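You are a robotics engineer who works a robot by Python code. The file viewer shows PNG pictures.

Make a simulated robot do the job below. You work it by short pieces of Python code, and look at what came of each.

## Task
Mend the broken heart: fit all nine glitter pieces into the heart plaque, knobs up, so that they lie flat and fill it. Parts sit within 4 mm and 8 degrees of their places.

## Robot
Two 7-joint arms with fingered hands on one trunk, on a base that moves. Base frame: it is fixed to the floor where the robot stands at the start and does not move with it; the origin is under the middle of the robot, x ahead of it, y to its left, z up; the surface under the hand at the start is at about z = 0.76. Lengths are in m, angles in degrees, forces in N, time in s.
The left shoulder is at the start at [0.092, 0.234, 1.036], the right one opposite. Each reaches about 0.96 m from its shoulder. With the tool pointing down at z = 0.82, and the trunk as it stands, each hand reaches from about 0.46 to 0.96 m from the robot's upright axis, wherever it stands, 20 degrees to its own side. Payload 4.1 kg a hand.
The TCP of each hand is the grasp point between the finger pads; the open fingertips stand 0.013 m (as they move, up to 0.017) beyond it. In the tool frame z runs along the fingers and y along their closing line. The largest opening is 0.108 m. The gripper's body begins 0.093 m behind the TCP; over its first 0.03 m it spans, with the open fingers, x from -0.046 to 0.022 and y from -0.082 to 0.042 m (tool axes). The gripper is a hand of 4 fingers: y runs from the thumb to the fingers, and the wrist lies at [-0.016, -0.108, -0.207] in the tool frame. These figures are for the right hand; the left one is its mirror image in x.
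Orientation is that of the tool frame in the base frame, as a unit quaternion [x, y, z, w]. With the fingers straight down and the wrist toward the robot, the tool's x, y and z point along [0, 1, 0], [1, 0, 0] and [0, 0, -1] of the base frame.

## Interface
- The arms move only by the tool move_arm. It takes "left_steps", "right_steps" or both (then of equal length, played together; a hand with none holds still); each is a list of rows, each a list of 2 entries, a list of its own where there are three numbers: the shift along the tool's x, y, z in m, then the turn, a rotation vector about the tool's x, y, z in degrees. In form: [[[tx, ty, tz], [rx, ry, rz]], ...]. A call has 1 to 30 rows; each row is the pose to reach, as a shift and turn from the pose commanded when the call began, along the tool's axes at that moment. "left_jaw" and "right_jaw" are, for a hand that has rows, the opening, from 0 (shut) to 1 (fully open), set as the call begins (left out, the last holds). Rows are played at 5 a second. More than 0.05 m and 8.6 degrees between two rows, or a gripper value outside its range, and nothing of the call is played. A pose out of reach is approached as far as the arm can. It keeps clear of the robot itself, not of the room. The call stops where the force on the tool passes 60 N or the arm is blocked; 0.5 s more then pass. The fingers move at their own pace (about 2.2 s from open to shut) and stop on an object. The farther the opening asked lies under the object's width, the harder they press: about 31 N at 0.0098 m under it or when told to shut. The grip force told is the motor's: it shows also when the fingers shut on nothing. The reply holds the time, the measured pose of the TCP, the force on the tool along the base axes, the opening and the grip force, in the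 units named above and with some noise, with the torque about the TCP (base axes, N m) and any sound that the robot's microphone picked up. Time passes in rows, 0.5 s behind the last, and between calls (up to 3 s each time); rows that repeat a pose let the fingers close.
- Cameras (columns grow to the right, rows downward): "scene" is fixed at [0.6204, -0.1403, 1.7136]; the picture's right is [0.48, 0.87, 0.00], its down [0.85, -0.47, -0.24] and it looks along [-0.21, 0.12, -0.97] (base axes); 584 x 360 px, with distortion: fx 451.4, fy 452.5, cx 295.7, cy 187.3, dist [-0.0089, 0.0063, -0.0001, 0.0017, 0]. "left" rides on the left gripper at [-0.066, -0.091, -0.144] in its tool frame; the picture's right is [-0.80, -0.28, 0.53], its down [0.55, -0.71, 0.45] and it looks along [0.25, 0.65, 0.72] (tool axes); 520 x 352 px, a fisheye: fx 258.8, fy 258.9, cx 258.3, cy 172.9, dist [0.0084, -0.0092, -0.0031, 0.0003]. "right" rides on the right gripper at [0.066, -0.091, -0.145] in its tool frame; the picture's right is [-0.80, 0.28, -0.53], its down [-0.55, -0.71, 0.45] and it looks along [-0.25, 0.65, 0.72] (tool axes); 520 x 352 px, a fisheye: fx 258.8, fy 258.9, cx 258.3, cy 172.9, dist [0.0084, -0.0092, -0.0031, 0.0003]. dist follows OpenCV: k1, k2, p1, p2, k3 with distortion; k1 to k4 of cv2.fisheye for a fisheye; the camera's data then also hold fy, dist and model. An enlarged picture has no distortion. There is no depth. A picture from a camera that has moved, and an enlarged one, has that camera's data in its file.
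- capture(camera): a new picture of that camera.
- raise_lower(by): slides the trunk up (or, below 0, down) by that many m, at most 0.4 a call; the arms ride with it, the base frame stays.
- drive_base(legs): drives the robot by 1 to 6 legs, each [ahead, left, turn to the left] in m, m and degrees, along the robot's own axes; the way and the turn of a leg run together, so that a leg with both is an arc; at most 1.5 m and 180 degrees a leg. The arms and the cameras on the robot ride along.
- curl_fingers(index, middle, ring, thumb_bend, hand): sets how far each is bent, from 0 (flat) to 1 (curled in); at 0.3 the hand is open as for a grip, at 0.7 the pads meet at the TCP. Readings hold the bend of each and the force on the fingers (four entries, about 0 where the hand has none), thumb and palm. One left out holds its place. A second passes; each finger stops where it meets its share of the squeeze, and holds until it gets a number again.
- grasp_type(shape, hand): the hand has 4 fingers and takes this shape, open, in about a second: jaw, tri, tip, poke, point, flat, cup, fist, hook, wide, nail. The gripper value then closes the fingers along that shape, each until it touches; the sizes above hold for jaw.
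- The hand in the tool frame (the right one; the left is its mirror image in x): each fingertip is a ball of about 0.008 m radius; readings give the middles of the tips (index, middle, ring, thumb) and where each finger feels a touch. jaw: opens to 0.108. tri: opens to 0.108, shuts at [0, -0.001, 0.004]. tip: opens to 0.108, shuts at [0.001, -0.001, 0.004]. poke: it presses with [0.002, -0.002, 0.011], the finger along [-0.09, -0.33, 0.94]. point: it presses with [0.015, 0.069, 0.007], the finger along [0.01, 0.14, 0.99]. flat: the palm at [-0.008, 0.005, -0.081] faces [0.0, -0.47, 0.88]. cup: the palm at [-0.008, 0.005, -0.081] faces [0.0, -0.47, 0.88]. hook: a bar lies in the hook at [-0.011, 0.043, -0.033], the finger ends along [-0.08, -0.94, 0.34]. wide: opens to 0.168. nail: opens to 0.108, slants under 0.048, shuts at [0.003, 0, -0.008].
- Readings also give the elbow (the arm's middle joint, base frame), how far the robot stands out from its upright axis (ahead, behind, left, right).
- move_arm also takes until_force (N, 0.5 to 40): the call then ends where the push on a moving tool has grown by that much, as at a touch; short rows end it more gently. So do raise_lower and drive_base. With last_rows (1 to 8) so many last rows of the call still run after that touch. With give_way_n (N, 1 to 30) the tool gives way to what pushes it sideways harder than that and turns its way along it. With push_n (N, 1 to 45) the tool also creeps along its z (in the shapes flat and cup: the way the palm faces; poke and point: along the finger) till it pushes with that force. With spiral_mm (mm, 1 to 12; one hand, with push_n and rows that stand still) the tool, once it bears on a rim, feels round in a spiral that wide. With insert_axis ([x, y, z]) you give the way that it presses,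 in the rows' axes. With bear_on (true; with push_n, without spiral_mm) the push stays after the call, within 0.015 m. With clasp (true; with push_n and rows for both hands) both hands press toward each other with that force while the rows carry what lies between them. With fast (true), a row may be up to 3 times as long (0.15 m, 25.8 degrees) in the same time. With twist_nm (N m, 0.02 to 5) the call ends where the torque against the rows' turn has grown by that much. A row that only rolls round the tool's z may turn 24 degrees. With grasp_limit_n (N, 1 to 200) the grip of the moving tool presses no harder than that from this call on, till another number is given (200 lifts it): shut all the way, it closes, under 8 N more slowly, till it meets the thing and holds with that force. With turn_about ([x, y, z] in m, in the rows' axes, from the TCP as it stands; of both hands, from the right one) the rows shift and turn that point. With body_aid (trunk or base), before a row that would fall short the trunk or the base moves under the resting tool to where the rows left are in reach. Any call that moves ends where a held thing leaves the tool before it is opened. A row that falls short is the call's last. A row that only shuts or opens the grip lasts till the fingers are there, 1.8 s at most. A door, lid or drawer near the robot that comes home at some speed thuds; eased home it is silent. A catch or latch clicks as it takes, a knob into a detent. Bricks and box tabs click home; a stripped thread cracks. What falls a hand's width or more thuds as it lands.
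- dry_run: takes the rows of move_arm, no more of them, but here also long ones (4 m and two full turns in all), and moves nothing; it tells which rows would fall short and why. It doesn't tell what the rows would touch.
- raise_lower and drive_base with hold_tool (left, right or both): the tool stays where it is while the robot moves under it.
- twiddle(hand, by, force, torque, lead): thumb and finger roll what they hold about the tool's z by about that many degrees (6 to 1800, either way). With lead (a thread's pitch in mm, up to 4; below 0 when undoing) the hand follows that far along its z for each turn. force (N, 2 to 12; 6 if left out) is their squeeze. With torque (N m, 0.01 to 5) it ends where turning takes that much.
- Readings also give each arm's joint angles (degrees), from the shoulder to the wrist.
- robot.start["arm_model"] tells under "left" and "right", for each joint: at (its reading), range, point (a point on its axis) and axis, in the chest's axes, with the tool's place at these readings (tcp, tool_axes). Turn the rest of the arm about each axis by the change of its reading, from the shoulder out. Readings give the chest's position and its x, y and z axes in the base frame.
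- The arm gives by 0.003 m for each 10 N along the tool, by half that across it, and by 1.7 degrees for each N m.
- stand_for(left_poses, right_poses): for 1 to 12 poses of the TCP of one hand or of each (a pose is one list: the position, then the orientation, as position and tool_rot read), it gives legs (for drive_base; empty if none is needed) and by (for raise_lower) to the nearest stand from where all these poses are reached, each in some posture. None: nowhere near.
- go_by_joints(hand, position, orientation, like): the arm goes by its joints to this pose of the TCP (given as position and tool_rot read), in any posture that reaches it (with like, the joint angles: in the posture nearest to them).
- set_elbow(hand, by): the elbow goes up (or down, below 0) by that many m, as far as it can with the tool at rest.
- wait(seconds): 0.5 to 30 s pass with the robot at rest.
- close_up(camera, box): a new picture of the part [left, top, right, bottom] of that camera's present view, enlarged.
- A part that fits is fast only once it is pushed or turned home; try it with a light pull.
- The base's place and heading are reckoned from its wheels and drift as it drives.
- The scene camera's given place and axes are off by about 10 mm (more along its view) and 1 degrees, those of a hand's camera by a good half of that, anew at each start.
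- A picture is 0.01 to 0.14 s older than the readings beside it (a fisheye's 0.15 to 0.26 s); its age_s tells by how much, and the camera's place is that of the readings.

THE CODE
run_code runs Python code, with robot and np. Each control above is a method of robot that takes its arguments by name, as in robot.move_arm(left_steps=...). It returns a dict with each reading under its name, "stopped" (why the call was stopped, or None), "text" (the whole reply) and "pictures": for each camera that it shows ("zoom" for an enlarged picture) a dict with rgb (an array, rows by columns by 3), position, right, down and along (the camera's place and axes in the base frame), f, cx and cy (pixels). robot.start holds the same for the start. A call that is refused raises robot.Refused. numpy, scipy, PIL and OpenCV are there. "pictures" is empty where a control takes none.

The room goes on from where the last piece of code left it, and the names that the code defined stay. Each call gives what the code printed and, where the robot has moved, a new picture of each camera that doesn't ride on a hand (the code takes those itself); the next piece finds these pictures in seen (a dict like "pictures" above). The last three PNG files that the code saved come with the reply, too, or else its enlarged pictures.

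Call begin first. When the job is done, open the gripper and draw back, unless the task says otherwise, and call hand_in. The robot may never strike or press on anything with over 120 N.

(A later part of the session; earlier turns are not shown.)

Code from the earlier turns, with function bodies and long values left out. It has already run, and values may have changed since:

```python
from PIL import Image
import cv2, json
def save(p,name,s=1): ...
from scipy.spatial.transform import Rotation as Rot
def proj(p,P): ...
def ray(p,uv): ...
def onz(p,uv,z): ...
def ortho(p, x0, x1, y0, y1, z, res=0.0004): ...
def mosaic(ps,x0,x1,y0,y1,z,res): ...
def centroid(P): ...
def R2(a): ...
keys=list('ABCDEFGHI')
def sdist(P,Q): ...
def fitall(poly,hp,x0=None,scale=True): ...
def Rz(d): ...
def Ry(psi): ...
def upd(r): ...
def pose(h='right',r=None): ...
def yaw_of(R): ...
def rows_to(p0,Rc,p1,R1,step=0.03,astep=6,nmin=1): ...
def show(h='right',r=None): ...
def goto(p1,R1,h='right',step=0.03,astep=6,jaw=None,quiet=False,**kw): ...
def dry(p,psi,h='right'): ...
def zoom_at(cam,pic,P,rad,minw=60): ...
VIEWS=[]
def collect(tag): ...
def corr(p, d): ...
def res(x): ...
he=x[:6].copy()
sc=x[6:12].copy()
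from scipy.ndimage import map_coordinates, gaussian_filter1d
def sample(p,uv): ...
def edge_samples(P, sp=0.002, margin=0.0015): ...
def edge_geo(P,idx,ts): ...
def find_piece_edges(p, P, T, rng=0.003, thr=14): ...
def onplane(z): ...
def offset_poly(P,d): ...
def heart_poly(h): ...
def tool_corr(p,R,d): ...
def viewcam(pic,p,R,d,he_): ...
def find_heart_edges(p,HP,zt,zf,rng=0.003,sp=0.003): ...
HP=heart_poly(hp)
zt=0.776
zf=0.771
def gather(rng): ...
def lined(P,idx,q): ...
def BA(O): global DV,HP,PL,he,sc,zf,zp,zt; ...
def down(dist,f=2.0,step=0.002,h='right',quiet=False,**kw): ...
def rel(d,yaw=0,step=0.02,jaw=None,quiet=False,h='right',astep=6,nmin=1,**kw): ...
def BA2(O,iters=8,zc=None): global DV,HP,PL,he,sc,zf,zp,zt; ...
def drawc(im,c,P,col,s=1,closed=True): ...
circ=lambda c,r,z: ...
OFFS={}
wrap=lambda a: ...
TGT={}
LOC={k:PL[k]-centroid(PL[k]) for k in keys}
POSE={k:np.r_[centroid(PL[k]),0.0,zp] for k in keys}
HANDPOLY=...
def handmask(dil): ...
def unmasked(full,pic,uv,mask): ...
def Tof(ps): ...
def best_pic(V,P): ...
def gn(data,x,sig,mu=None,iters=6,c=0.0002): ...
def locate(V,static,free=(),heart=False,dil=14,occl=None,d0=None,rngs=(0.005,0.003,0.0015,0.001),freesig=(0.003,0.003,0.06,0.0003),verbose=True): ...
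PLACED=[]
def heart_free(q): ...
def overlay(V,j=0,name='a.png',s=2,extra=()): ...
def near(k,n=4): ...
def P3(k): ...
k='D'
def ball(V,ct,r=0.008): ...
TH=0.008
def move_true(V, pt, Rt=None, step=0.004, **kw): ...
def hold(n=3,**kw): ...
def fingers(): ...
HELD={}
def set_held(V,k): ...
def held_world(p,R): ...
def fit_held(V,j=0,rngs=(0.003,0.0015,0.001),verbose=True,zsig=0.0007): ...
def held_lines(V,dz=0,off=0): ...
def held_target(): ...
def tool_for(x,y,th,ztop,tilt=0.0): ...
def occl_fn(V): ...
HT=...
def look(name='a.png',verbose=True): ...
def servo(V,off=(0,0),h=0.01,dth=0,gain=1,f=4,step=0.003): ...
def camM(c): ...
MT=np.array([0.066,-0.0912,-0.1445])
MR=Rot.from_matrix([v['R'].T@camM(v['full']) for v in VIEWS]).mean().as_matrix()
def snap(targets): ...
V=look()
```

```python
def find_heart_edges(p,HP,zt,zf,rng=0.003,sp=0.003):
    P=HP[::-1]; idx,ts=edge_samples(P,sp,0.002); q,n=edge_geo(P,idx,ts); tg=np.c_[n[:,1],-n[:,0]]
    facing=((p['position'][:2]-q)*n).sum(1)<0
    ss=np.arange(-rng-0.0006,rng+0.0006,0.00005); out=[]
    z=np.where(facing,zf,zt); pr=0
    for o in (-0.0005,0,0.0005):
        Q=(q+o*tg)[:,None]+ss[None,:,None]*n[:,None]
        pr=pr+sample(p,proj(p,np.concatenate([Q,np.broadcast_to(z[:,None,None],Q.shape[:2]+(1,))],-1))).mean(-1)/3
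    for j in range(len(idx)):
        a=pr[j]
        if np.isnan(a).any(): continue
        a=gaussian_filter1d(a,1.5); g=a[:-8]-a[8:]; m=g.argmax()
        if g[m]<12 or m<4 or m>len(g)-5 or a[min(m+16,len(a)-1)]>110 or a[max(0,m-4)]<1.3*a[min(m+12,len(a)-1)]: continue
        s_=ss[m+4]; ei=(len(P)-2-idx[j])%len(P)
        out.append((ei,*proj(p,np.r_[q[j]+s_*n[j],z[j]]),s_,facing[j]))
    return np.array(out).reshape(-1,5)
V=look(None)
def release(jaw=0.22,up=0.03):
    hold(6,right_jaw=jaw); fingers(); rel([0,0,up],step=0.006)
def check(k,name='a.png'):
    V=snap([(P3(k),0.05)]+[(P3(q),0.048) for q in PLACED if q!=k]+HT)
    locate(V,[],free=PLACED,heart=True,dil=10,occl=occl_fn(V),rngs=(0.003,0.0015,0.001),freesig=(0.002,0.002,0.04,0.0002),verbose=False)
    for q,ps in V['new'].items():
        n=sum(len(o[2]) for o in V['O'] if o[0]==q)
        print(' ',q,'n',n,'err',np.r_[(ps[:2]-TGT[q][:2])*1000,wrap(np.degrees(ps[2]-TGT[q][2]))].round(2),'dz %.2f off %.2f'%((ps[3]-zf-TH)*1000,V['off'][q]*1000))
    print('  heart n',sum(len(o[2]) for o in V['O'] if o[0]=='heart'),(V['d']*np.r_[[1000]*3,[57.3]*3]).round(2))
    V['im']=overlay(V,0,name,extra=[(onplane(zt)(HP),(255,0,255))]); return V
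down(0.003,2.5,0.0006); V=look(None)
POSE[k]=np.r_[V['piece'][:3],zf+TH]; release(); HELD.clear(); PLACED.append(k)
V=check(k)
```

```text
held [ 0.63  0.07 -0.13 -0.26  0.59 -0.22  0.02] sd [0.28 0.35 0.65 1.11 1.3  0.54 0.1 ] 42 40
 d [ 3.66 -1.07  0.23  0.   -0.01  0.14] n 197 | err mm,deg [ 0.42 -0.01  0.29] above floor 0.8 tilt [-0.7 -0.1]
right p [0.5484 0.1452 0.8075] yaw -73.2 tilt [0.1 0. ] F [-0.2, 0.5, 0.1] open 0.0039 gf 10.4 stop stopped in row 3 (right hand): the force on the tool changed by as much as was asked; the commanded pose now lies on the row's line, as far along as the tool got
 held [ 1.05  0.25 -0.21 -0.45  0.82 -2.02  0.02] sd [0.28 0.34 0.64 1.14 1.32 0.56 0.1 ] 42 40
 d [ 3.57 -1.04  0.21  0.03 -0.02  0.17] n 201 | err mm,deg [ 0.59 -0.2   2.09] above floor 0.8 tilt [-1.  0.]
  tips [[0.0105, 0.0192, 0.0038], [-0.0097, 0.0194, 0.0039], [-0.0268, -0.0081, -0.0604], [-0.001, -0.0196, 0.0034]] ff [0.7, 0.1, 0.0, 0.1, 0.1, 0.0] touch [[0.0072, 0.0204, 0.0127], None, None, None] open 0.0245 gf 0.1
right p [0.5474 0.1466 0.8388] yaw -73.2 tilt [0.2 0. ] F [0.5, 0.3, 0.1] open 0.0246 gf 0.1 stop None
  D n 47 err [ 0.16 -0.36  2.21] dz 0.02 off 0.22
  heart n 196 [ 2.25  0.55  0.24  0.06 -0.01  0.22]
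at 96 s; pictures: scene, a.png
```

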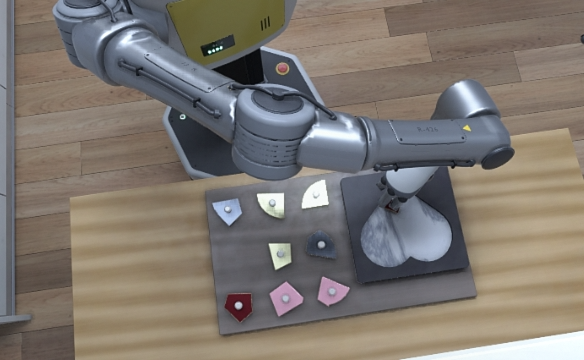

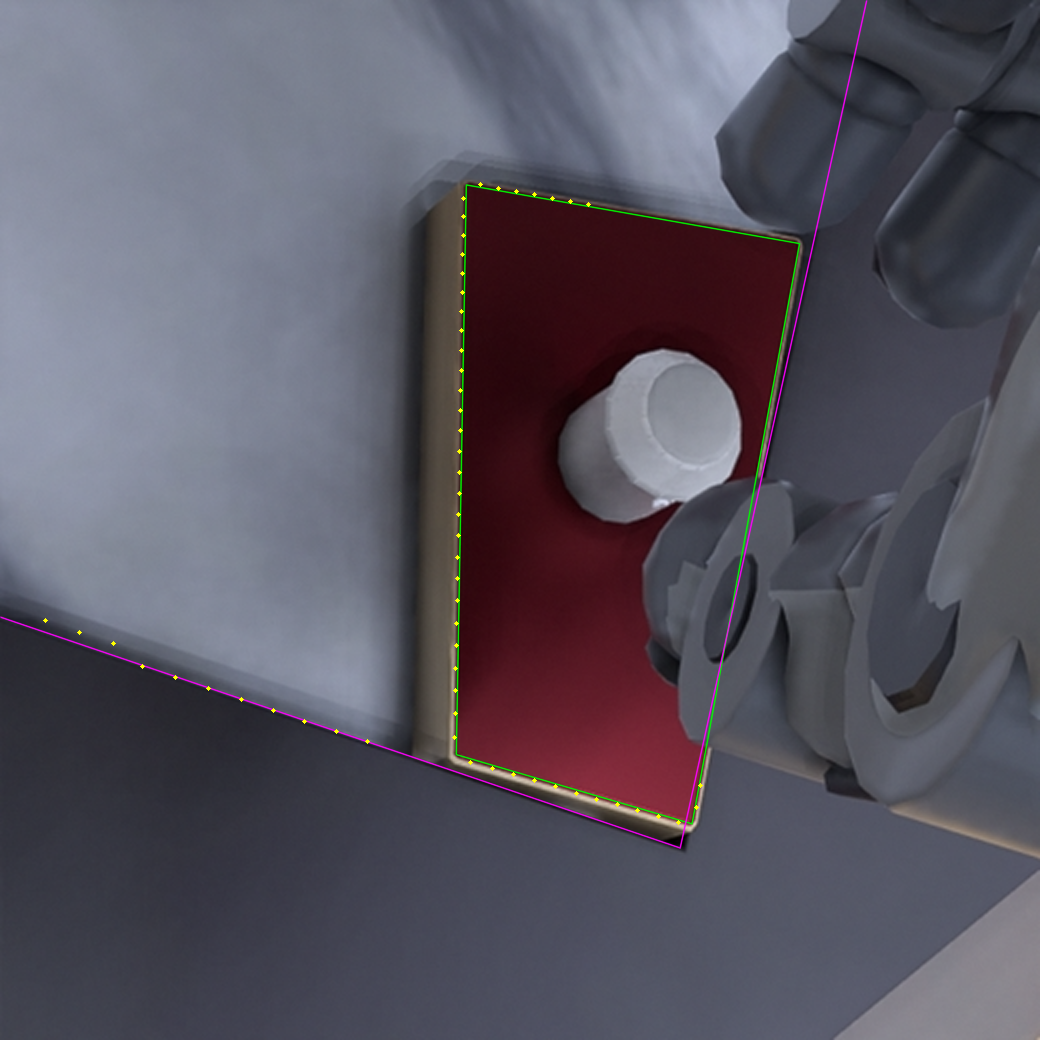

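```python
def scene_fit(ks,name='s.png',rngs=(0.003,0.0015,0.001),update=False):
    S=robot.capture(camera='scene')['pictures']['scene']; c0=corr(S,sc); pics=[]
    for q in ks:
        u,v=proj(c0,P3(q)); pic=robot.close_up(camera='scene',box=[int(u-48),int(v-30),int(u+49),int(v+30)])['pictures']['zoom']; c=corr(pic,sc); x=np.zeros(4); pics.append(c)
        for rng in rngs:
            e=find_piece_edges(c,LOC[q],Tof(POSE[q]+np.r_[x[:3],0]),rng); w=onz(c,e[:,1:3],POSE[q][3])[:,:2]; idx=e[:,0].astype(int)
            def data(x):
                ps=POSE[q][:3]+x[:3]; return lined(LOC[q],idx,(w-ps[:2])@R2(ps[2]))-x[3]
            x,r,sd=gn(data,x,np.array([.003,.003,.06,.0004]),c=max(0.0002,rng/6))
        ps=POSE[q]+np.r_[x[:3],0]
        print(' scene',q,'n',len(r),int((abs(r)<0.0003).sum()),'err',np.r_[(ps[:2]-TGT[q][:2])*1000,wrap(np.degrees(ps[2]-TGT[q][2]))].round(2),'off %.2f'%(x[3]*1000))
        if update: POSE[q]=ps
    if name:
        pics+=[corr(robot.close_up(camera='scene',box=[u-48,v-30,u+49,v+30])['pictures']['zoom'],sc) for (u,v) in [(405,200),(405,240)]]
        im=np.zeros((880,880,3),np.uint8)
        for c in pics:
            a,ok=ortho(c,0.495,0.715,0.015,0.235,zf+TH,0.00025); a=a[:880,:880]; ok=ok[:880,:880]; im[ok]=a[ok]
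        Image.fromarray(im).save(name)
        return im
rel([0,0,0.03],quiet=True)
k='E'; goto([*POSE[k][:2],0.86],Ry(0),jaw=0.27)
scene_fit(['D']);
```

```text
right p [ 0.5389 -0.1202  0.86  ] yaw -0.2 tilt [-0.2 -0.3] F [1.0, 0.0, -0.3] open 0.0298 gf 0.0 stop None
 scene D n 87 66 err [0.24 0.68 2.  ] off -0.19
at 100 s; pictures: scene, s.png
```

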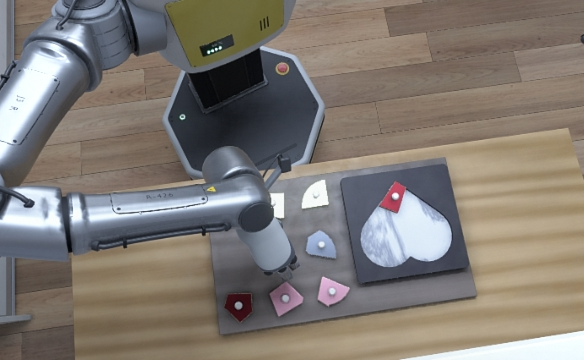

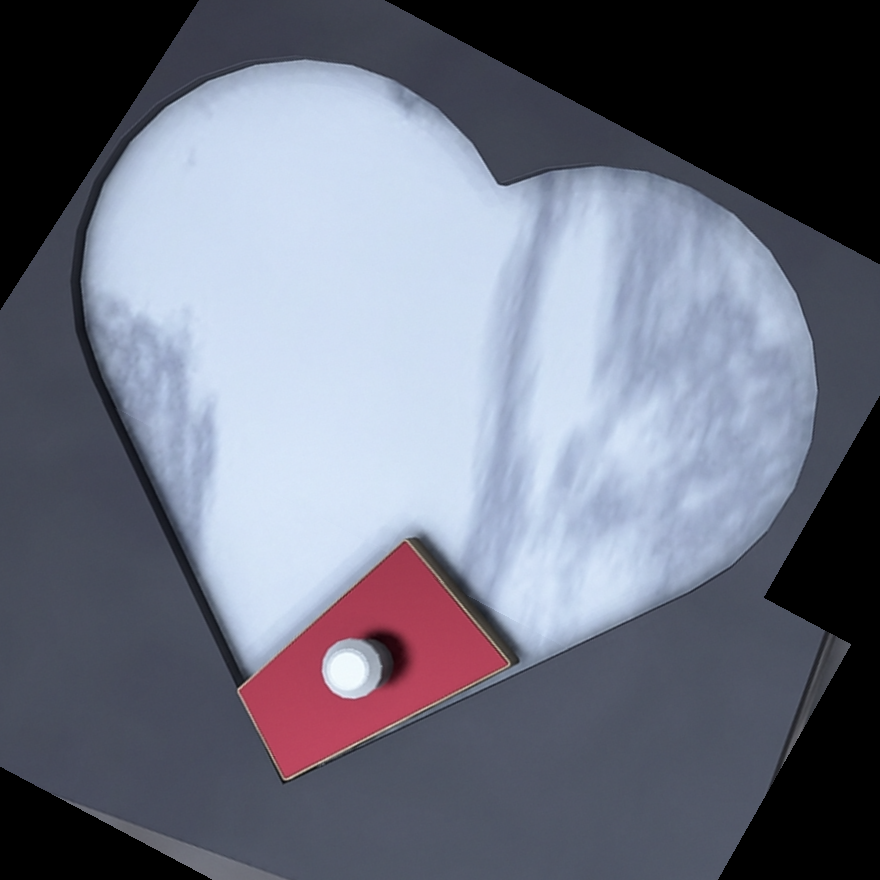

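```python
ZTOP=zt+0.002; KOFF=np.array([-0.0005,0.0024,0])
POSE['D']=np.r_[TGT['D']+[0.0002,0.0004,np.radians(2.1)],ZTOP]
def look(name='a.png',verbose=True):
    k=HELD['k']
    V=snap([held_target()]+[(P3(q),0.048) for q in PLACED]+HT); fit_held(V,verbose=verbose)
    locate(V,PLACED,heart=True,dil=4,occl=occl_fn(V),verbose=False)
    t,M=held_world(V['pt'],V['Rt']); th=np.arctan2(M[1,0]-M[0,1],M[0,0]+M[1,1])
    V['piece']=np.r_[t[:2],th,t[2]]
    err=np.r_[(t[:2]-TGT[k][:2])*1000,wrap(np.degrees(th-TGT[k][2]))]; V['err']=err; V['h']=t[2]-ZTOP
    print(' d',(V['d']*np.r_[[1000]*3,[57.3]*3]).round(2),'n',sum(len(o[2]) for o in V['O']),'| err mm,deg',err.round(2),'above floor %.1f'%(V['h']*1000),'tilt',np.degrees(M[:2,2]).round(1))
    ex=[(held_lines(V),(0,255,0)),(onplane(zt)(HP),(255,0,255)),(Tof(np.r_[TGT[k],ZTOP])(LOC[k]),(255,0,0))]
    V['im']=overlay(V,0,name,extra=ex); return V
def servo(V,off=(0,0),h=0.01,dth=0,gain=1,f=4,step=0.003):
    k=HELD['k']; ps=V['piece']
    dpos=np.r_[TGT[k][:2]+np.array(off)-ps[:2],ZTOP+h-ps[3]]*gain; dy=wrap(np.degrees(TGT[k][2]-ps[2])+dth)*gain
    c=np.r_[ps[:2],ps[3]]; Rn=Rz(dy)@V['Rt']; pn=c+dpos+Rz(dy)@(V['pt']-c)
    return move_true(V,pn,Rn,step=step,until_force=f)
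def check(k,name='a.png',update=True):
    V=snap([(P3(k),0.05)]+[(P3(q),0.048) for q in PLACED if q!=k]+HT)
    locate(V,[],free=PLACED,heart=True,dil=10,occl=occl_fn(V),rngs=(0.003,0.0015,0.001),freesig=(0.001,0.001,0.03,0.0002),verbose=False)
    for q,ps in V['new'].items():
        n=sum(len(o[2]) for o in V['O'] if o[0]==q)
        print(' ',q,'n',n,'err',np.r_[(ps[:2]-TGT[q][:2])*1000,wrap(np.degrees(ps[2]-TGT[q][2]))].round(2),'dz %.2f off %.2f'%((ps[3]-ZTOP)*1000,V['off'][q]*1000))
    print('  heart n',sum(len(o[2]) for o in V['O'] if o[0]=='heart'),(V['d']*np.r_[[1000]*3,[57.3]*3]).round(2))
    if update: POSE[k]=np.r_[V['new'][k][:3],ZTOP]
    V['im']=overlay(V,0,name,extra=[(onplane(zt)(HP),(255,0,255))]); return V
def see_piece(k,dil,free=True,verbose=True,fs=(0.003,0.003,0.06,0.0003)):
    if k in PLACED:
        oth=[q for q in PLACED if q!=k]
        V=snap([(P3(k),0.05)]+[(P3(q),0.048) for q in oth]+HT)
        return locate(V,oth if free else PLACED,free=[k] if free else [],heart=True,dil=dil,occl=occl_fn(V),verbose=verbose,freesig=fs)
    oth=near(k,6)
    V=snap([(P3(q),0.05) for q in [k]+oth]+HT+[(P3(q),0.048) for q in PLACED])
    return locate(V,oth+PLACED+([] if free else [k]),free=[k] if free else [],heart=True,dil=dil,occl=occl_fn(V),verbose=verbose,freesig=fs)
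def pick(k,psi,jaw=0.26,gh=0.0138):
    z0=POSE[k][3]; Rw=Ry(psi)
    goto(np.r_[POSE[k][:2],0.86],Rw,jaw=jaw,quiet=True,astep=5)
    goto(np.r_[POSE[k][:2],z0+0.036]-Rw@KOFF,Rw,step=0.012)
    V=see_piece(k,10,False)
    Rw=Ry(yaw_of(V['Rt'])); goal=np.r_[POSE[k][:2],z0+gh]-Rw@KOFF
    assert np.linalg.norm((V['pt']-goal)[:2])<0.007
    r=move_true(V,goal+[0,0,0.001],Rw,until_force=4)
    assert r['stopped'] is None
    V=see_piece(k,8,False); e=V['pt']-goal; print('  pre-grip err',(e*1000).round(2))
    if np.abs(e).max()>0.0005: move_true(V,goal,until_force=4)
    hold(10,right_jaw=0.0,grasp_limit_n=10); fingers()
    V=see_piece(k,3,True); set_held(V,k); print('  in hand',(HELD['t']*1000).round(2)); overlay(V)
    if k in PLACED: PLACED.remove(k)
    return V
k='D'; V=pick('D',-60)
```

```text
right p [0.5493 0.1439 0.8297] yaw -60.0 tilt [ 0.3 -0.3] F [-1.1, 0.5, -0.9] open 0.0295 gf 0.0 stop None
 d [ 2.41 -0.81 -0.95  0.1   0.03  0.11] sd [0.17 0.17 0.33 0.07 0.13 0.08] [('D', 44, 40), ('heart', 10, 8), ('heart', 14, 8), ('heart', 3, 3), ('heart', 20, 20), ('heart', 29, 29), ('heart', 31, 30), ('heart', 45, 44), ('heart', 32, 24)]
right p [0.5472 0.1457 0.8112] yaw -60.0 tilt [0. 0.] F [-0.8, -0.5, 0.0] open 0.0295 gf 0.0 stop None
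 d [ 1.09 -0.31 -0.28  0.03 -0.01  0.05] sd [0.17 0.15 0.29 0.08 0.1  0.09] [('D', 26, 25), ('heart', 10, 5), ('heart', 14, 5), ('heart', 6, 6), ('heart', 23, 23), ('heart', 29, 29), ('heart', 31, 30), ('heart', 46, 45), ('heart', 31, 22)]
  pre-grip err [0.01 0.82 1.04]
right p [0.5472 0.145  0.8088] yaw -60.0 tilt [0. 0.] F [0.0, -0.1, -0.1] open 0.0295 gf 0.0 stop None
  tips [[0.0084, 0.0079, 0.0041], [-0.0095, 0.0092, 0.0045], [-0.0274, -0.005, -0.0708], [0.0009, -0.0116, 0.0033]] ff [6.0, 4.7, 0.0, 0.0, 9.8, 0.1] touch [[0.0048, 0.006, 0.0031], [-0.006, 0.0059, 0.004], None, [0.001, -0.0074, 0.0034]] open 0.0045 gf 10.1
 d [ 2.99  0.51 -1.88  0.04  0.04  0.11] sd [0.33 0.18 0.36 0.14 0.11 0.14] [('D', 40, 31), ('heart', 11, 7), ('heart', 16, 11), ('heart', 8, 8), ('heart', 25, 25), ('heart', 29, 29), ('heart', 30, 29), ('heart', 45, 44), ('heart', 31, 27)]
  moved D [-0.51 -1.44 -1.85  0.02] off 0.16
  in hand [-2.31  2.81 13.24]
at 111 s; pictures: scene, a.png
```

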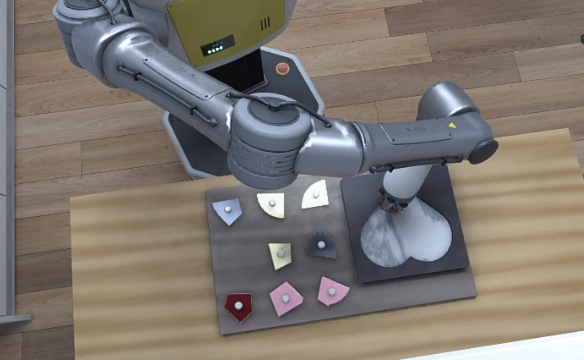

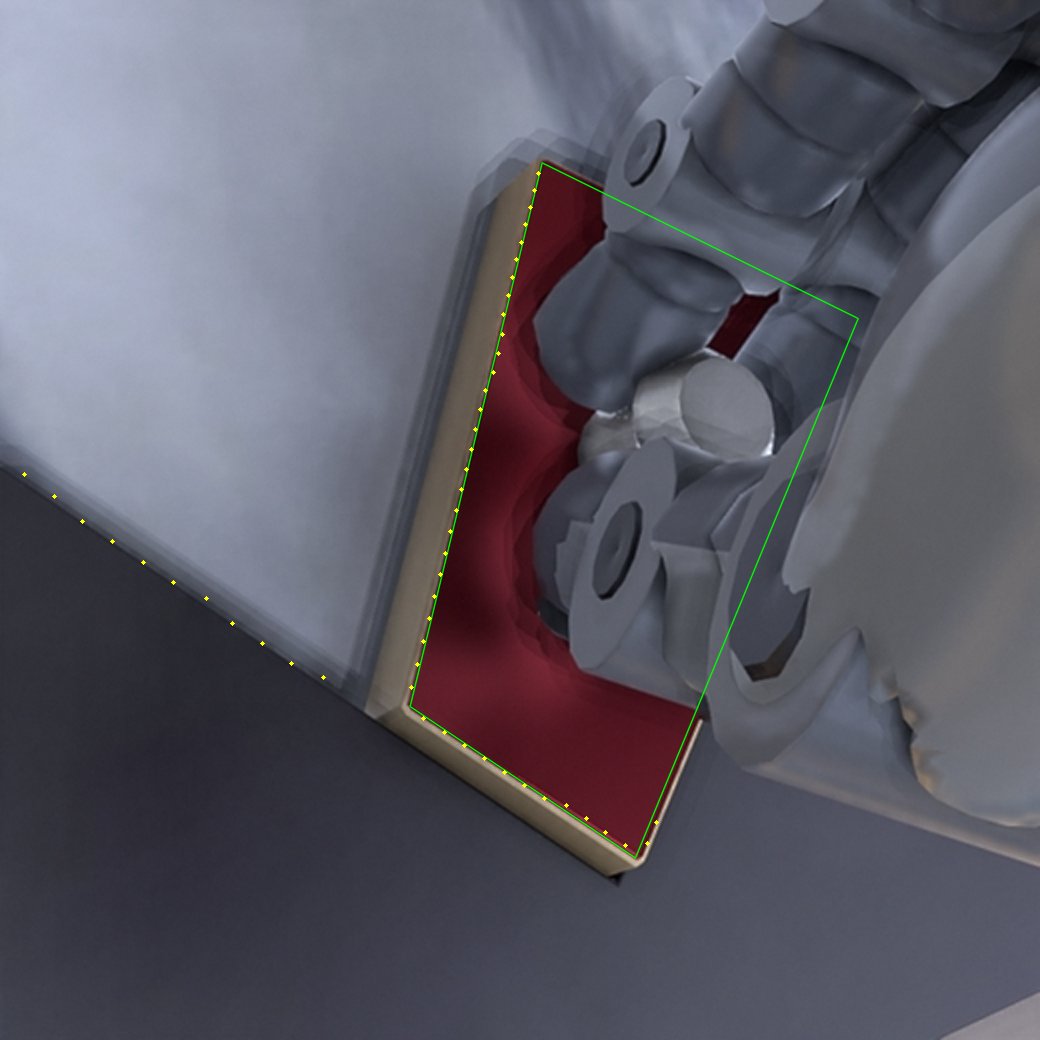

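```python
r=down(0.005,2.5,0.0005); fingers()
PLACED.append('D'); V=see_piece('D',3,True); set_held(V,'D'); PLACED.remove('D'); print('in hand',(HELD['t']*1000).round(2),V['pt'])
V=look()
```

```text
right p [0.5477 0.1451 0.8083] yaw -60.0 tilt [0. 0.] F [-0.2, 0.6, 1.0] open 0.0039 gf 10.1 stop stopped in row 7 (right hand): the force on the tool changed by as much as was asked; the commanded pose now lies on the row's line, as far along as the tool got
  tips [[0.0095, 0.0075, 0.0044], [-0.0095, 0.0092, 0.0045], [-0.0274, -0.005, -0.0708], [0.001, -0.0124, 0.0029]] ff [5.9, 4.7, 0.1, 0.0, 11.6, 0.0] touch [[0.0045, 0.0062, 0.0055], [-0.0046, 0.0048, 0.0043], None, [0.0012, -0.0075, 0.0034]] open 0.0039 gf 10.1
 d [ 1.63  0.2  -0.02 -0.09  0.1   0.04] sd [0.34 0.19 0.36 0.14 0.11 0.14] [('heart', 10, 7), ('heart', 15, 6), ('heart', 8, 8), ('heart', 25, 25), ('heart', 29, 29), ('heart', 31, 30), ('heart', 46, 45), ('heart', 30, 23)]
  moved D [0. 0. 0. 0.] off 0.0
in hand [-1.    1.5  11.43] [0.54891451 0.14471879 0.80700753]
 held [-0.52  0.42 -0.14 -0.5  -0.92  1.52  0.02] sd [0.27 0.4  0.64 1.11 1.28 0.49 0.09] 41 34
 d [ 1.18  0.32  0.08 -0.02  0.09  0.08] n 193 | err mm,deg [-0.4  -0.24  0.62] above floor 0.3 tilt [0.5 0.8]
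at 114 s; pictures: scene, a.png
```

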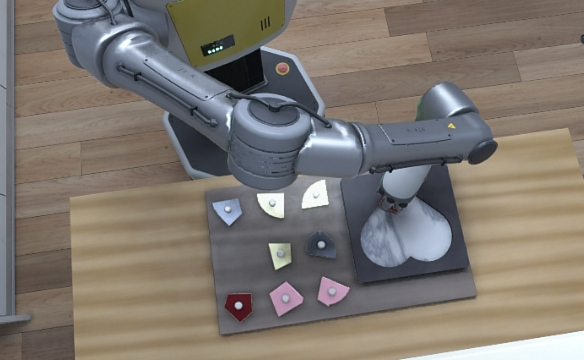

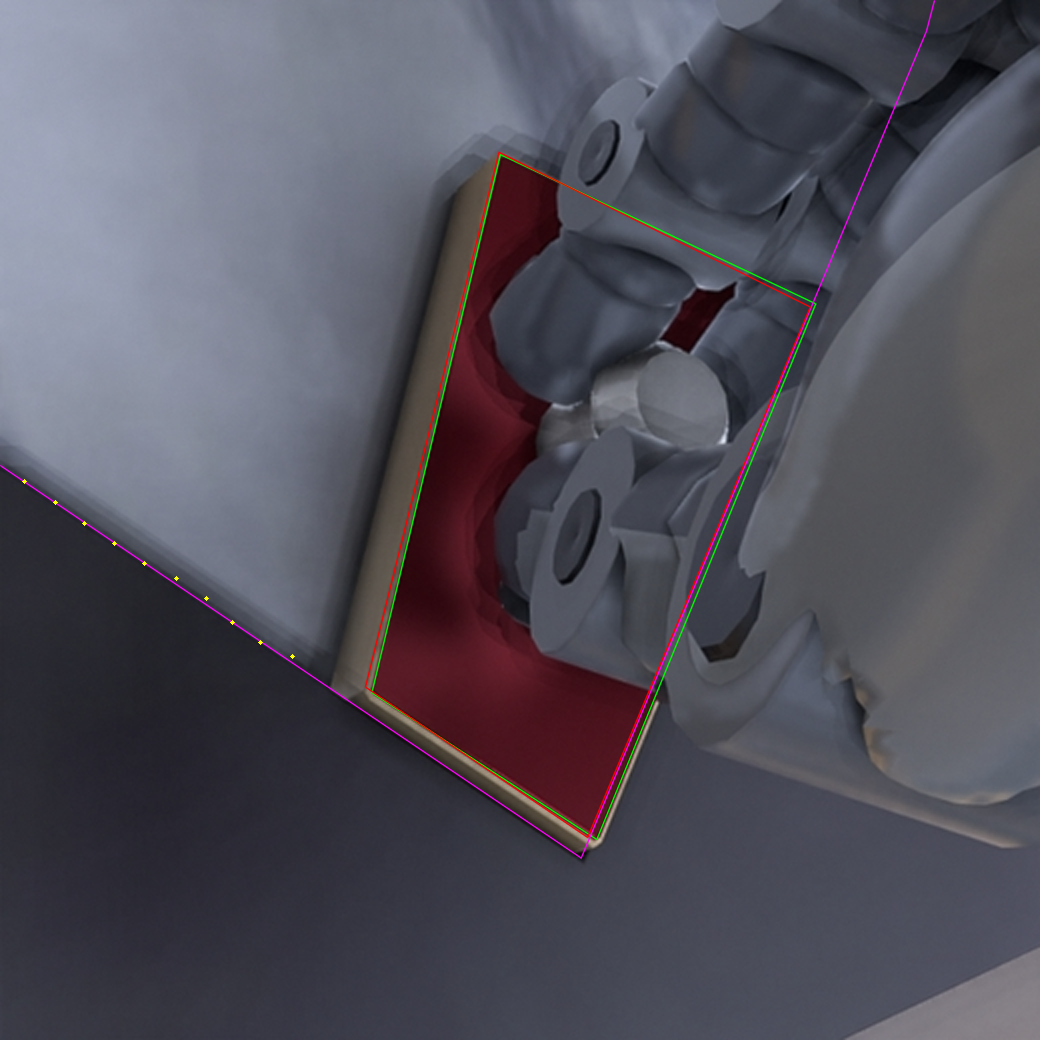

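```python
def let_go(V,jaw=0.2,name='a.png'):
    k=HELD['k']; POSE[k]=np.r_[V['piece'][:3],ZTOP]; release(jaw); HELD.clear(); PLACED.append(k)
    V=check(k,name); rel([0,0,0.025],quiet=True); return V
def pick(k,psi,jaw=0.26,gh=0.013,name='b.png'):
    HELD.clear(); z0=POSE[k][3]; Rw=Ry(psi)
    r=goto(np.r_[POSE[k][:2],0.86],Rw,jaw=jaw,quiet=True,astep=5); assert r['stopped'] is None,r['stopped']
    r=goto(np.r_[POSE[k][:2],z0+0.036]-Rw@KOFF,Rw,step=0.012); assert r['stopped'] is None
    V=see_piece(k,10,False,verbose=False)
    Rw=Ry(yaw_of(V['Rt'])); goal=np.r_[POSE[k][:2],z0+gh]-Rw@KOFF
    assert np.linalg.norm((V['pt']-goal)[:2])<0.007
    r=move_true(V,goal+[0,0,0.002],Rw,until_force=4)
    assert r['stopped'] is None
    V=see_piece(k,8,False,verbose=False); e=V['pt']-goal; print('  pre-grip err',(e*1000).round(2))
    move_true(V,goal,until_force=4)
    hold(10,right_jaw=0.0,grasp_limit_n=10)
    down(0.004,2.5,0.0005); fingers()
    V=see_piece(k,3,True); set_held(V,k); print('  in hand',(HELD['t']*1000).round(2)); overlay(V,0,name)
    if k in PLACED: PLACED.remove(k)
    return V
rel([0,0,0.0004],quiet=True); V=look(None)
V=let_go(V)
V=pick('E',-10); scene_fit(['D'])
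```

```text
held [-0.46  0.36 -0.11 -0.37 -0.97  1.55  0.02] sd [0.27 0.4  0.64 1.1  1.28 0.49 0.09] 41 34
 d [ 1.32  0.26  0.16 -0.05  0.08  0.08] n 192 | err mm,deg [-0.32 -0.23  0.6 ] above floor 0.2 tilt [0.6 0.8]
  tips [[0.0095, 0.0184, 0.0044], [-0.0089, 0.0176, 0.0043], [-0.0267, -0.0072, -0.0588], [-0.0014, -0.0187, 0.0028]] ff [0.1, 0.0, 0.0, 0.0, 0.2, 0.1] touch None open 0.0232 gf 0.1
right p [0.5465 0.1451 0.8382] yaw -60.0 tilt [0. 0.] F [-0.2, 0.5, 0.4] open 0.0232 gf 0.1 stop None
  D n 46 err [-0.52 -0.04  0.17] dz 0.01 off 0.11
  heart n 185 [ 1.88 -0.64 -0.49  0.05  0.07  0.1 ]
right p [ 0.539  -0.1185  0.8182] yaw -10.0 tilt [0. 0.] F [-0.6, 0.2, 0.4] open 0.0282 gf 0.1 stop None
right p [ 0.5381 -0.1199  0.797 ] yaw -10.1 tilt [0. 0.] F [0.0, 0.4, 0.2] open 0.0282 gf 0.0 stop None
  pre-grip err [-0.   -0.64  1.41]
right p [ 0.5382 -0.1204  0.7961] yaw -10.1 tilt [0. 0.] F [0.1, -0.5, 0.7] open 0.0282 gf 0.0 stop None
right p [ 0.5385 -0.1196  0.7939] yaw -10.0 tilt [0. 0.] F [-0.1, 0.6, -0.3] open 0.0038 gf 8.1 stop stopped in row 7 (right hand): the force on the tool changed by as much as was asked; the commanded pose now lies on the row's line, as far along as the tool got
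  tips [[0.0094, 0.0106, 0.0035], [-0.01, 0.0065, 0.0042], [-0.0268, -0.0041, -0.0709], [0.0007, -0.0109, 0.0025]] ff [5.1, 3.2, 0.0, 0.0, 6.7, 0.0] touch [[0.0063, 0.0069, 0.0029], [-0.004, 0.0047, 0.0022], None, [0.0009, -0.0058, 0.0017]] open 0.0038 gf 8.1
 d [-0.46 -0.38  0.02  0.05  0.02  0.12] sd [0.18 0.13 0.19 0.06 0.06 0.05] [('F', 84, 84), ('H', 14, 13), ('I', 79, 79), ('G', 3, 3), ('E', 27, 25), ('heart', 64, 60), ('heart', 50, 46)]
  moved E [ 0.95  2.22  2.09 -0.  ] off 0.02
  in hand [ 1.35  2.95 11.02]
 scene D n 87 72 err [-0.87  0.17  0.07] off -0.21
at 133 s; pictures: scene, a.png, b.png, s.png
```

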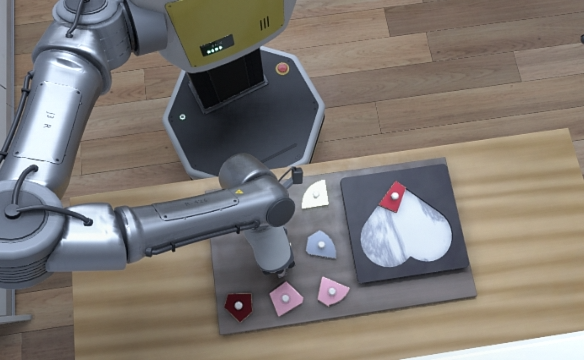

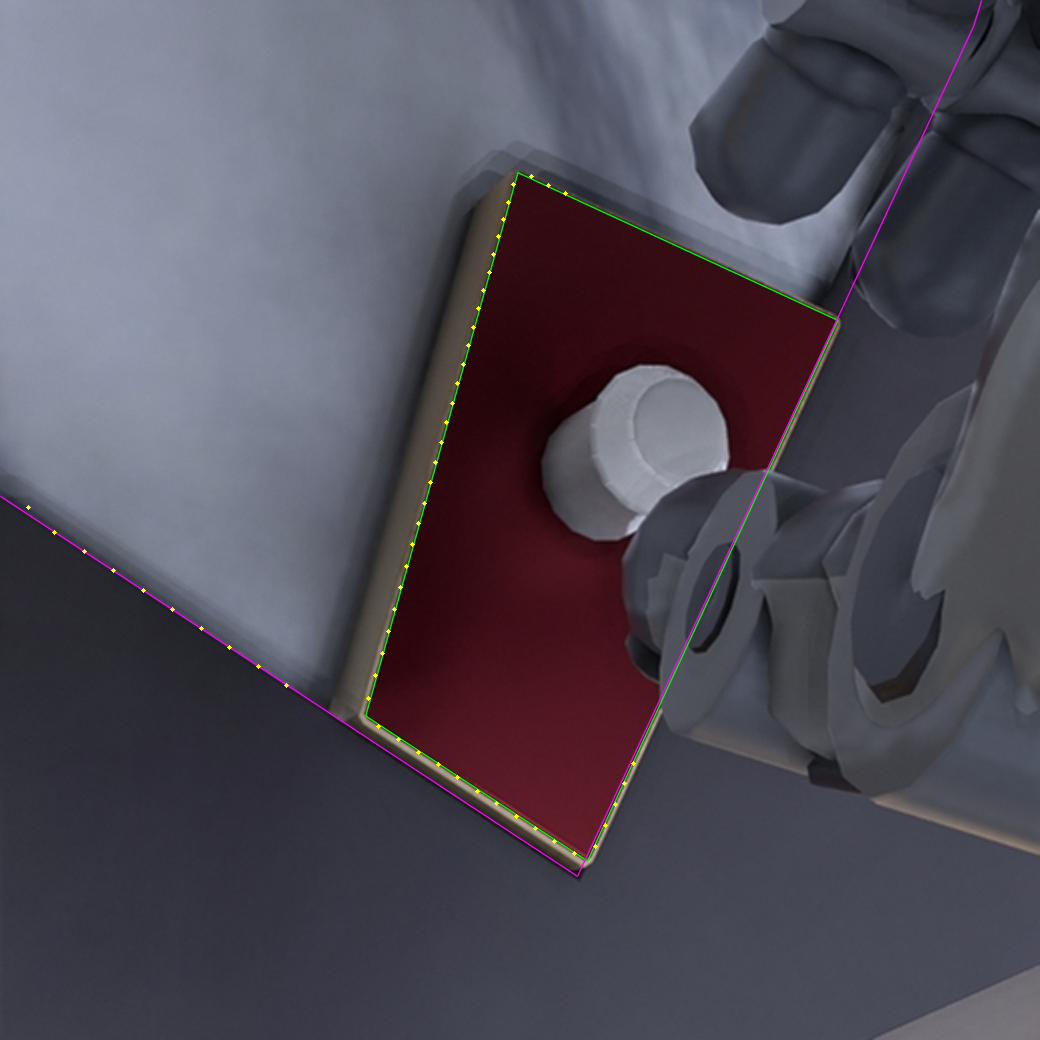

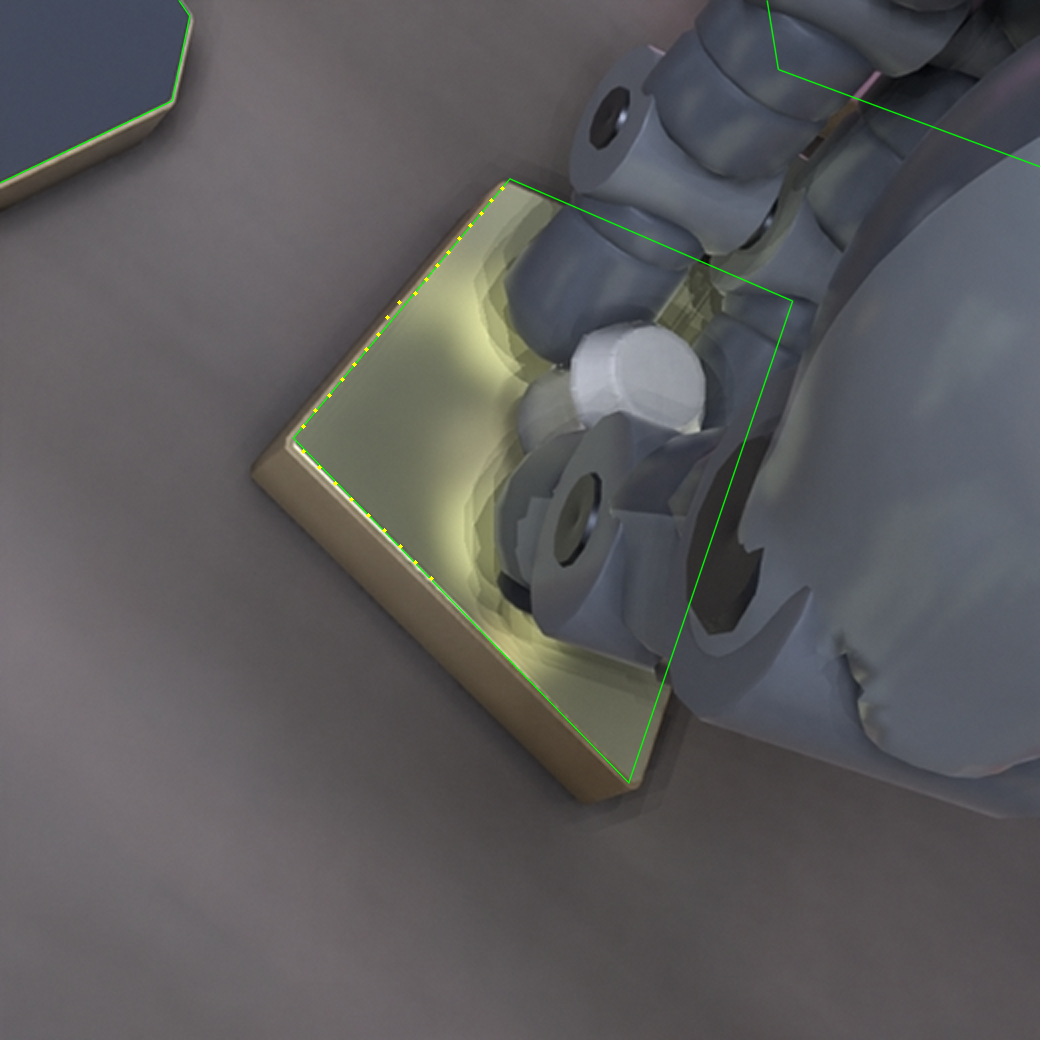

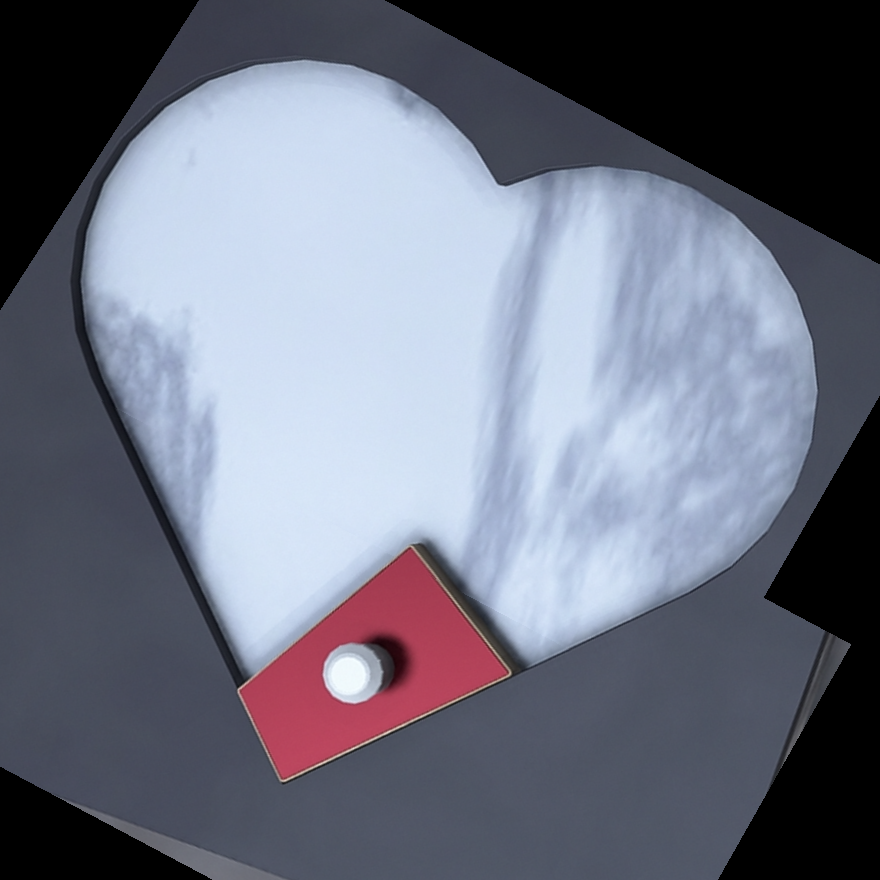

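```python
GRIPPOLY=np.array([(462,415),(478,368),(500,352),(528,305),(552,296),(630,235),(660,210),(1040,210),(1040,704),(850,704),(720,480),(620,537),(600,547),(505,521),(466,499),(464,470),(478,452),(468,435)])/2
def handmask(dil):
    m=np.zeros((352,520),np.uint8); cv2.fillPoly(m,[(GRIPPOLY if dil<=4 else HANDPOLY).round().astype(np.int32)],1)
    return cv2.dilate(m,cv2.getStructuringElement(cv2.MORPH_ELLIPSE,(2*dil+1,2*dil+1)))>0
RIM={q:OFFS[q]+0.00025 for q in keys}
def outline(q,ps): return offset_poly(LOC[q],RIM[q])@R2(ps[2]).T+ps[:2]
def clear(k,ps):
    P=outline(k,ps); c={'wall':min(sdist(P,HP).min(),(-sdist(HP[15:16],P)).min())}
    for q in PLACED:
        if np.linalg.norm(POSE[q][:2]-ps[:2])<0.08:
            Q=outline(q,POSE[q]); c[q]=min((-sdist(P,Q)).min(),(-sdist(Q,P)).min())
    return c
def best_off(k,want=0.003):
    best=None
    for a in np.arange(-0.005,0.0051,0.0005):
        for b in np.arange(-0.005,0.0051,0.0005):
            c=min(min(clear(k,TGT[k]+[a,b,0]).values()),want)-0.08*np.hypot(a,b)
            if best is None or c>best[0]: best=(c,np.array([a,b]))
    print('  offset',best[1]*1000,{q:round(v*1000,1) for q,v in clear(k,TGT[k]+[*best[1],0]).items()}); return best[1]
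def carry(off,h=0.028):
    k=HELD['k']; rel([0,0,0.03],step=0.007,quiet=True); p,R=pose(); rel([0,0,0.862-p[2]],quiet=True)
    p1,R1=tool_for(*(TGT[k]+[*off,0]),ZTOP+h); pm=np.r_[p1[:2],0.862]
    rows=rows_to(*pose(),pm,R1,0.02,4); t=robot.dry_run(right_steps=rows)['text']; assert t.startswith('every'),t
    r=goto(pm,R1,step=0.02,astep=4,quiet=True); assert r['stopped'] is None
    goto(p1,R1,step=0.01); fingers()
    return look(None)
POSE['D']=np.r_[TGT['D']+[-0.0007,0.0001,np.radians(0.1)],ZTOP]
k='E'; HELD.clear(); V=see_piece(k,3,True); set_held(V,k); print(HELD['t'])
off=best_off(k); V=carry(off)
servo(V,off,0.011); V=look(); print(clear(k,V['piece']))
```

```text
d [-0.46 -0.32  0.1   0.05  0.04  0.13] sd [0.17 0.13 0.16 0.05 0.06 0.05] [('F', 84, 84), ('H', 18, 16), ('I', 79, 79), ('G', 7, 7), ('E', 39, 39), ('heart', 64, 60), ('heart', 51, 47)]
  moved E [1.22 1.7  2.69 0.05] off 0.37
[0.0009483  0.00331574 0.01105389]
  offset [ 3. -2.] {'wall': np.float64(3.3), 'D': np.float64(3.3)}
right p [0.5793 0.1657 0.8338] yaw -49.8 tilt [-0.2 -0.1] F [0.5, -0.7, 0.5] open 0.0023 gf 6.9 stop None
  tips [[0.0097, 0.0107, 0.0052], [-0.0086, 0.0058, 0.0039], [-0.0268, -0.0041, -0.0709], [0.0014, -0.0104, 0.0027]] ff [5.4, 3.6, 0.0, 0.0, 5.1, 0.0] touch [[0.0069, 0.0077, 0.0032], [-0.0048, 0.0043, 0.0041], None, [0.0019, -0.0059, 0.0024]] open 0.0023 gf 6.9
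 held [-0.25  0.67 -0.04  0.11 -0.66 -2.92  0.  ] sd [0.25 0.42 0.65 1.54 1.57 0.85 0.09] 29 28
 d [ 2.45  0.36  0.08  0.08 -0.01  0.04] n 218 | err mm,deg [ 5.68 -3.22  2.92] above floor 27.0 tilt [0.8 0.4]
right p [0.5757 0.1675 0.8182] yaw -52.8 tilt [ 0.1 -0.2] F [-0.1, 0.9, 0.0] open 0.003 gf 7.1 stop None
 held [-0.03  0.57 -0.18  0.53 -1.1  -2.    0.03] sd [0.24 0.43 0.65 1.57 1.25 0.65 0.09] 34 33
 d [ 2.27 -0.64 -0.21  0.    0.08  0.12] n 213 | err mm,deg [ 2.99 -1.9  -1.  ] above floor 11.3 tilt [1.1 0.5]
{'wall': np.float64(0.0027297407810614486), 'D': np.float64(0.002978764059709698)}
at 144 s; pictures: scene, a.png
```

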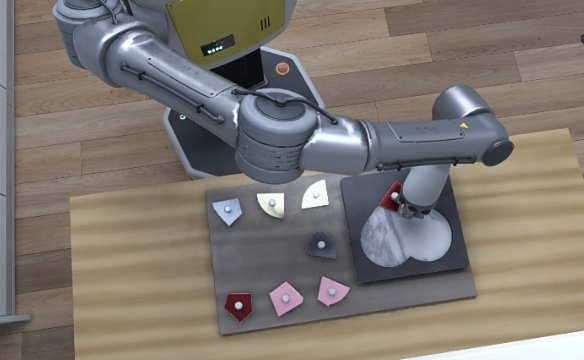

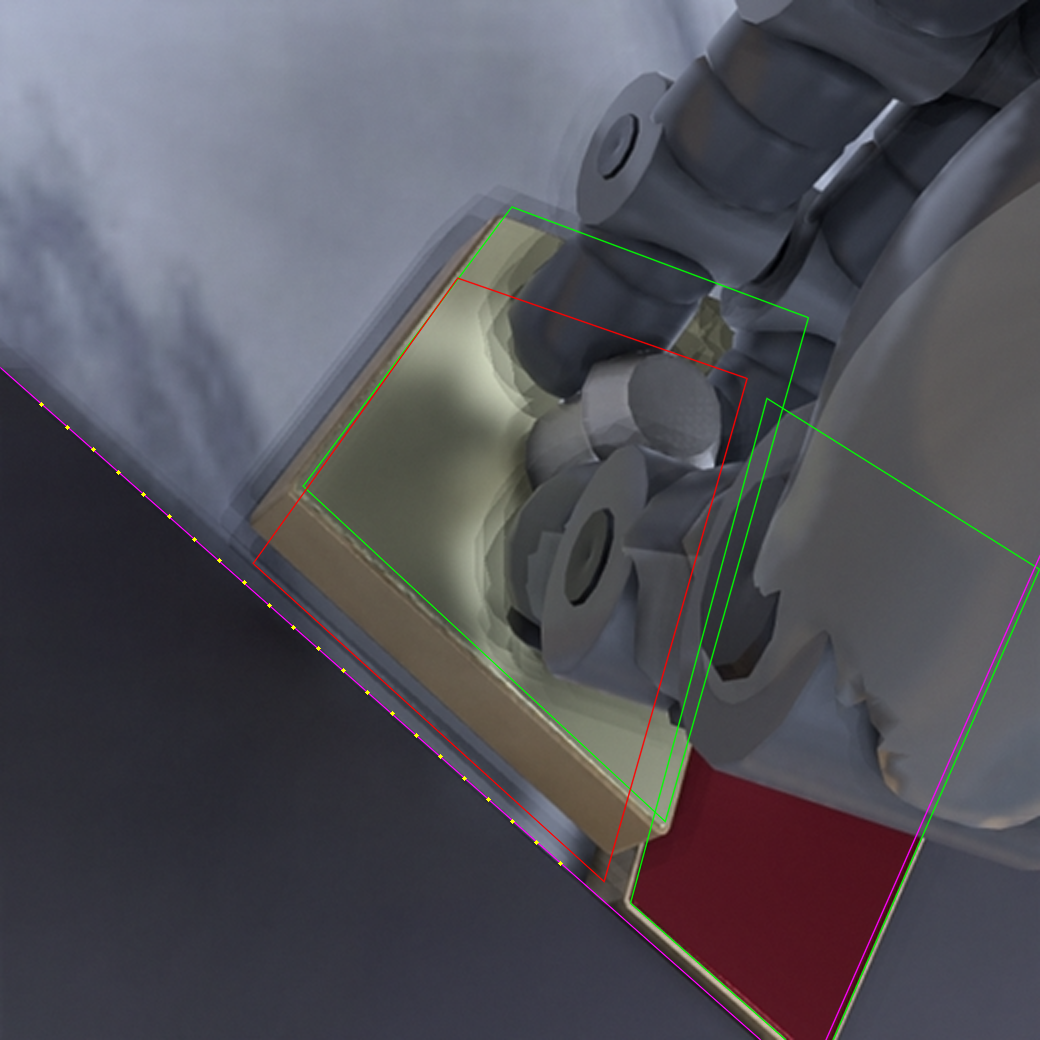

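```python
pic=V['z'][0][1]; im=np.array(pic['rgb']).astype(np.float32); im=cv2.GaussianBlur(im,(0,0),0.7); s_=im.sum(-1)+20
c1=(im[...,0]-im[...,2])/s_; c2=(im[...,0]-im[...,1])/s_
a=np.hstack([np.clip(128+c1*700,0,255),np.clip(128+c2*1500,0,255)]).astype(np.uint8)
Image.fromarray(cv2.resize(a,None,fx=1.5,fy=1.5)).save('b.png')
Image.fromarray(cv2.resize(np.array(pic['rgb'])[90:440,110:370],None,fx=3.4,fy=3.4,interpolation=cv2.INTER_CUBIC)).save('a.png')
```

```text
at 144 s; pictures: b.png, a.png
```

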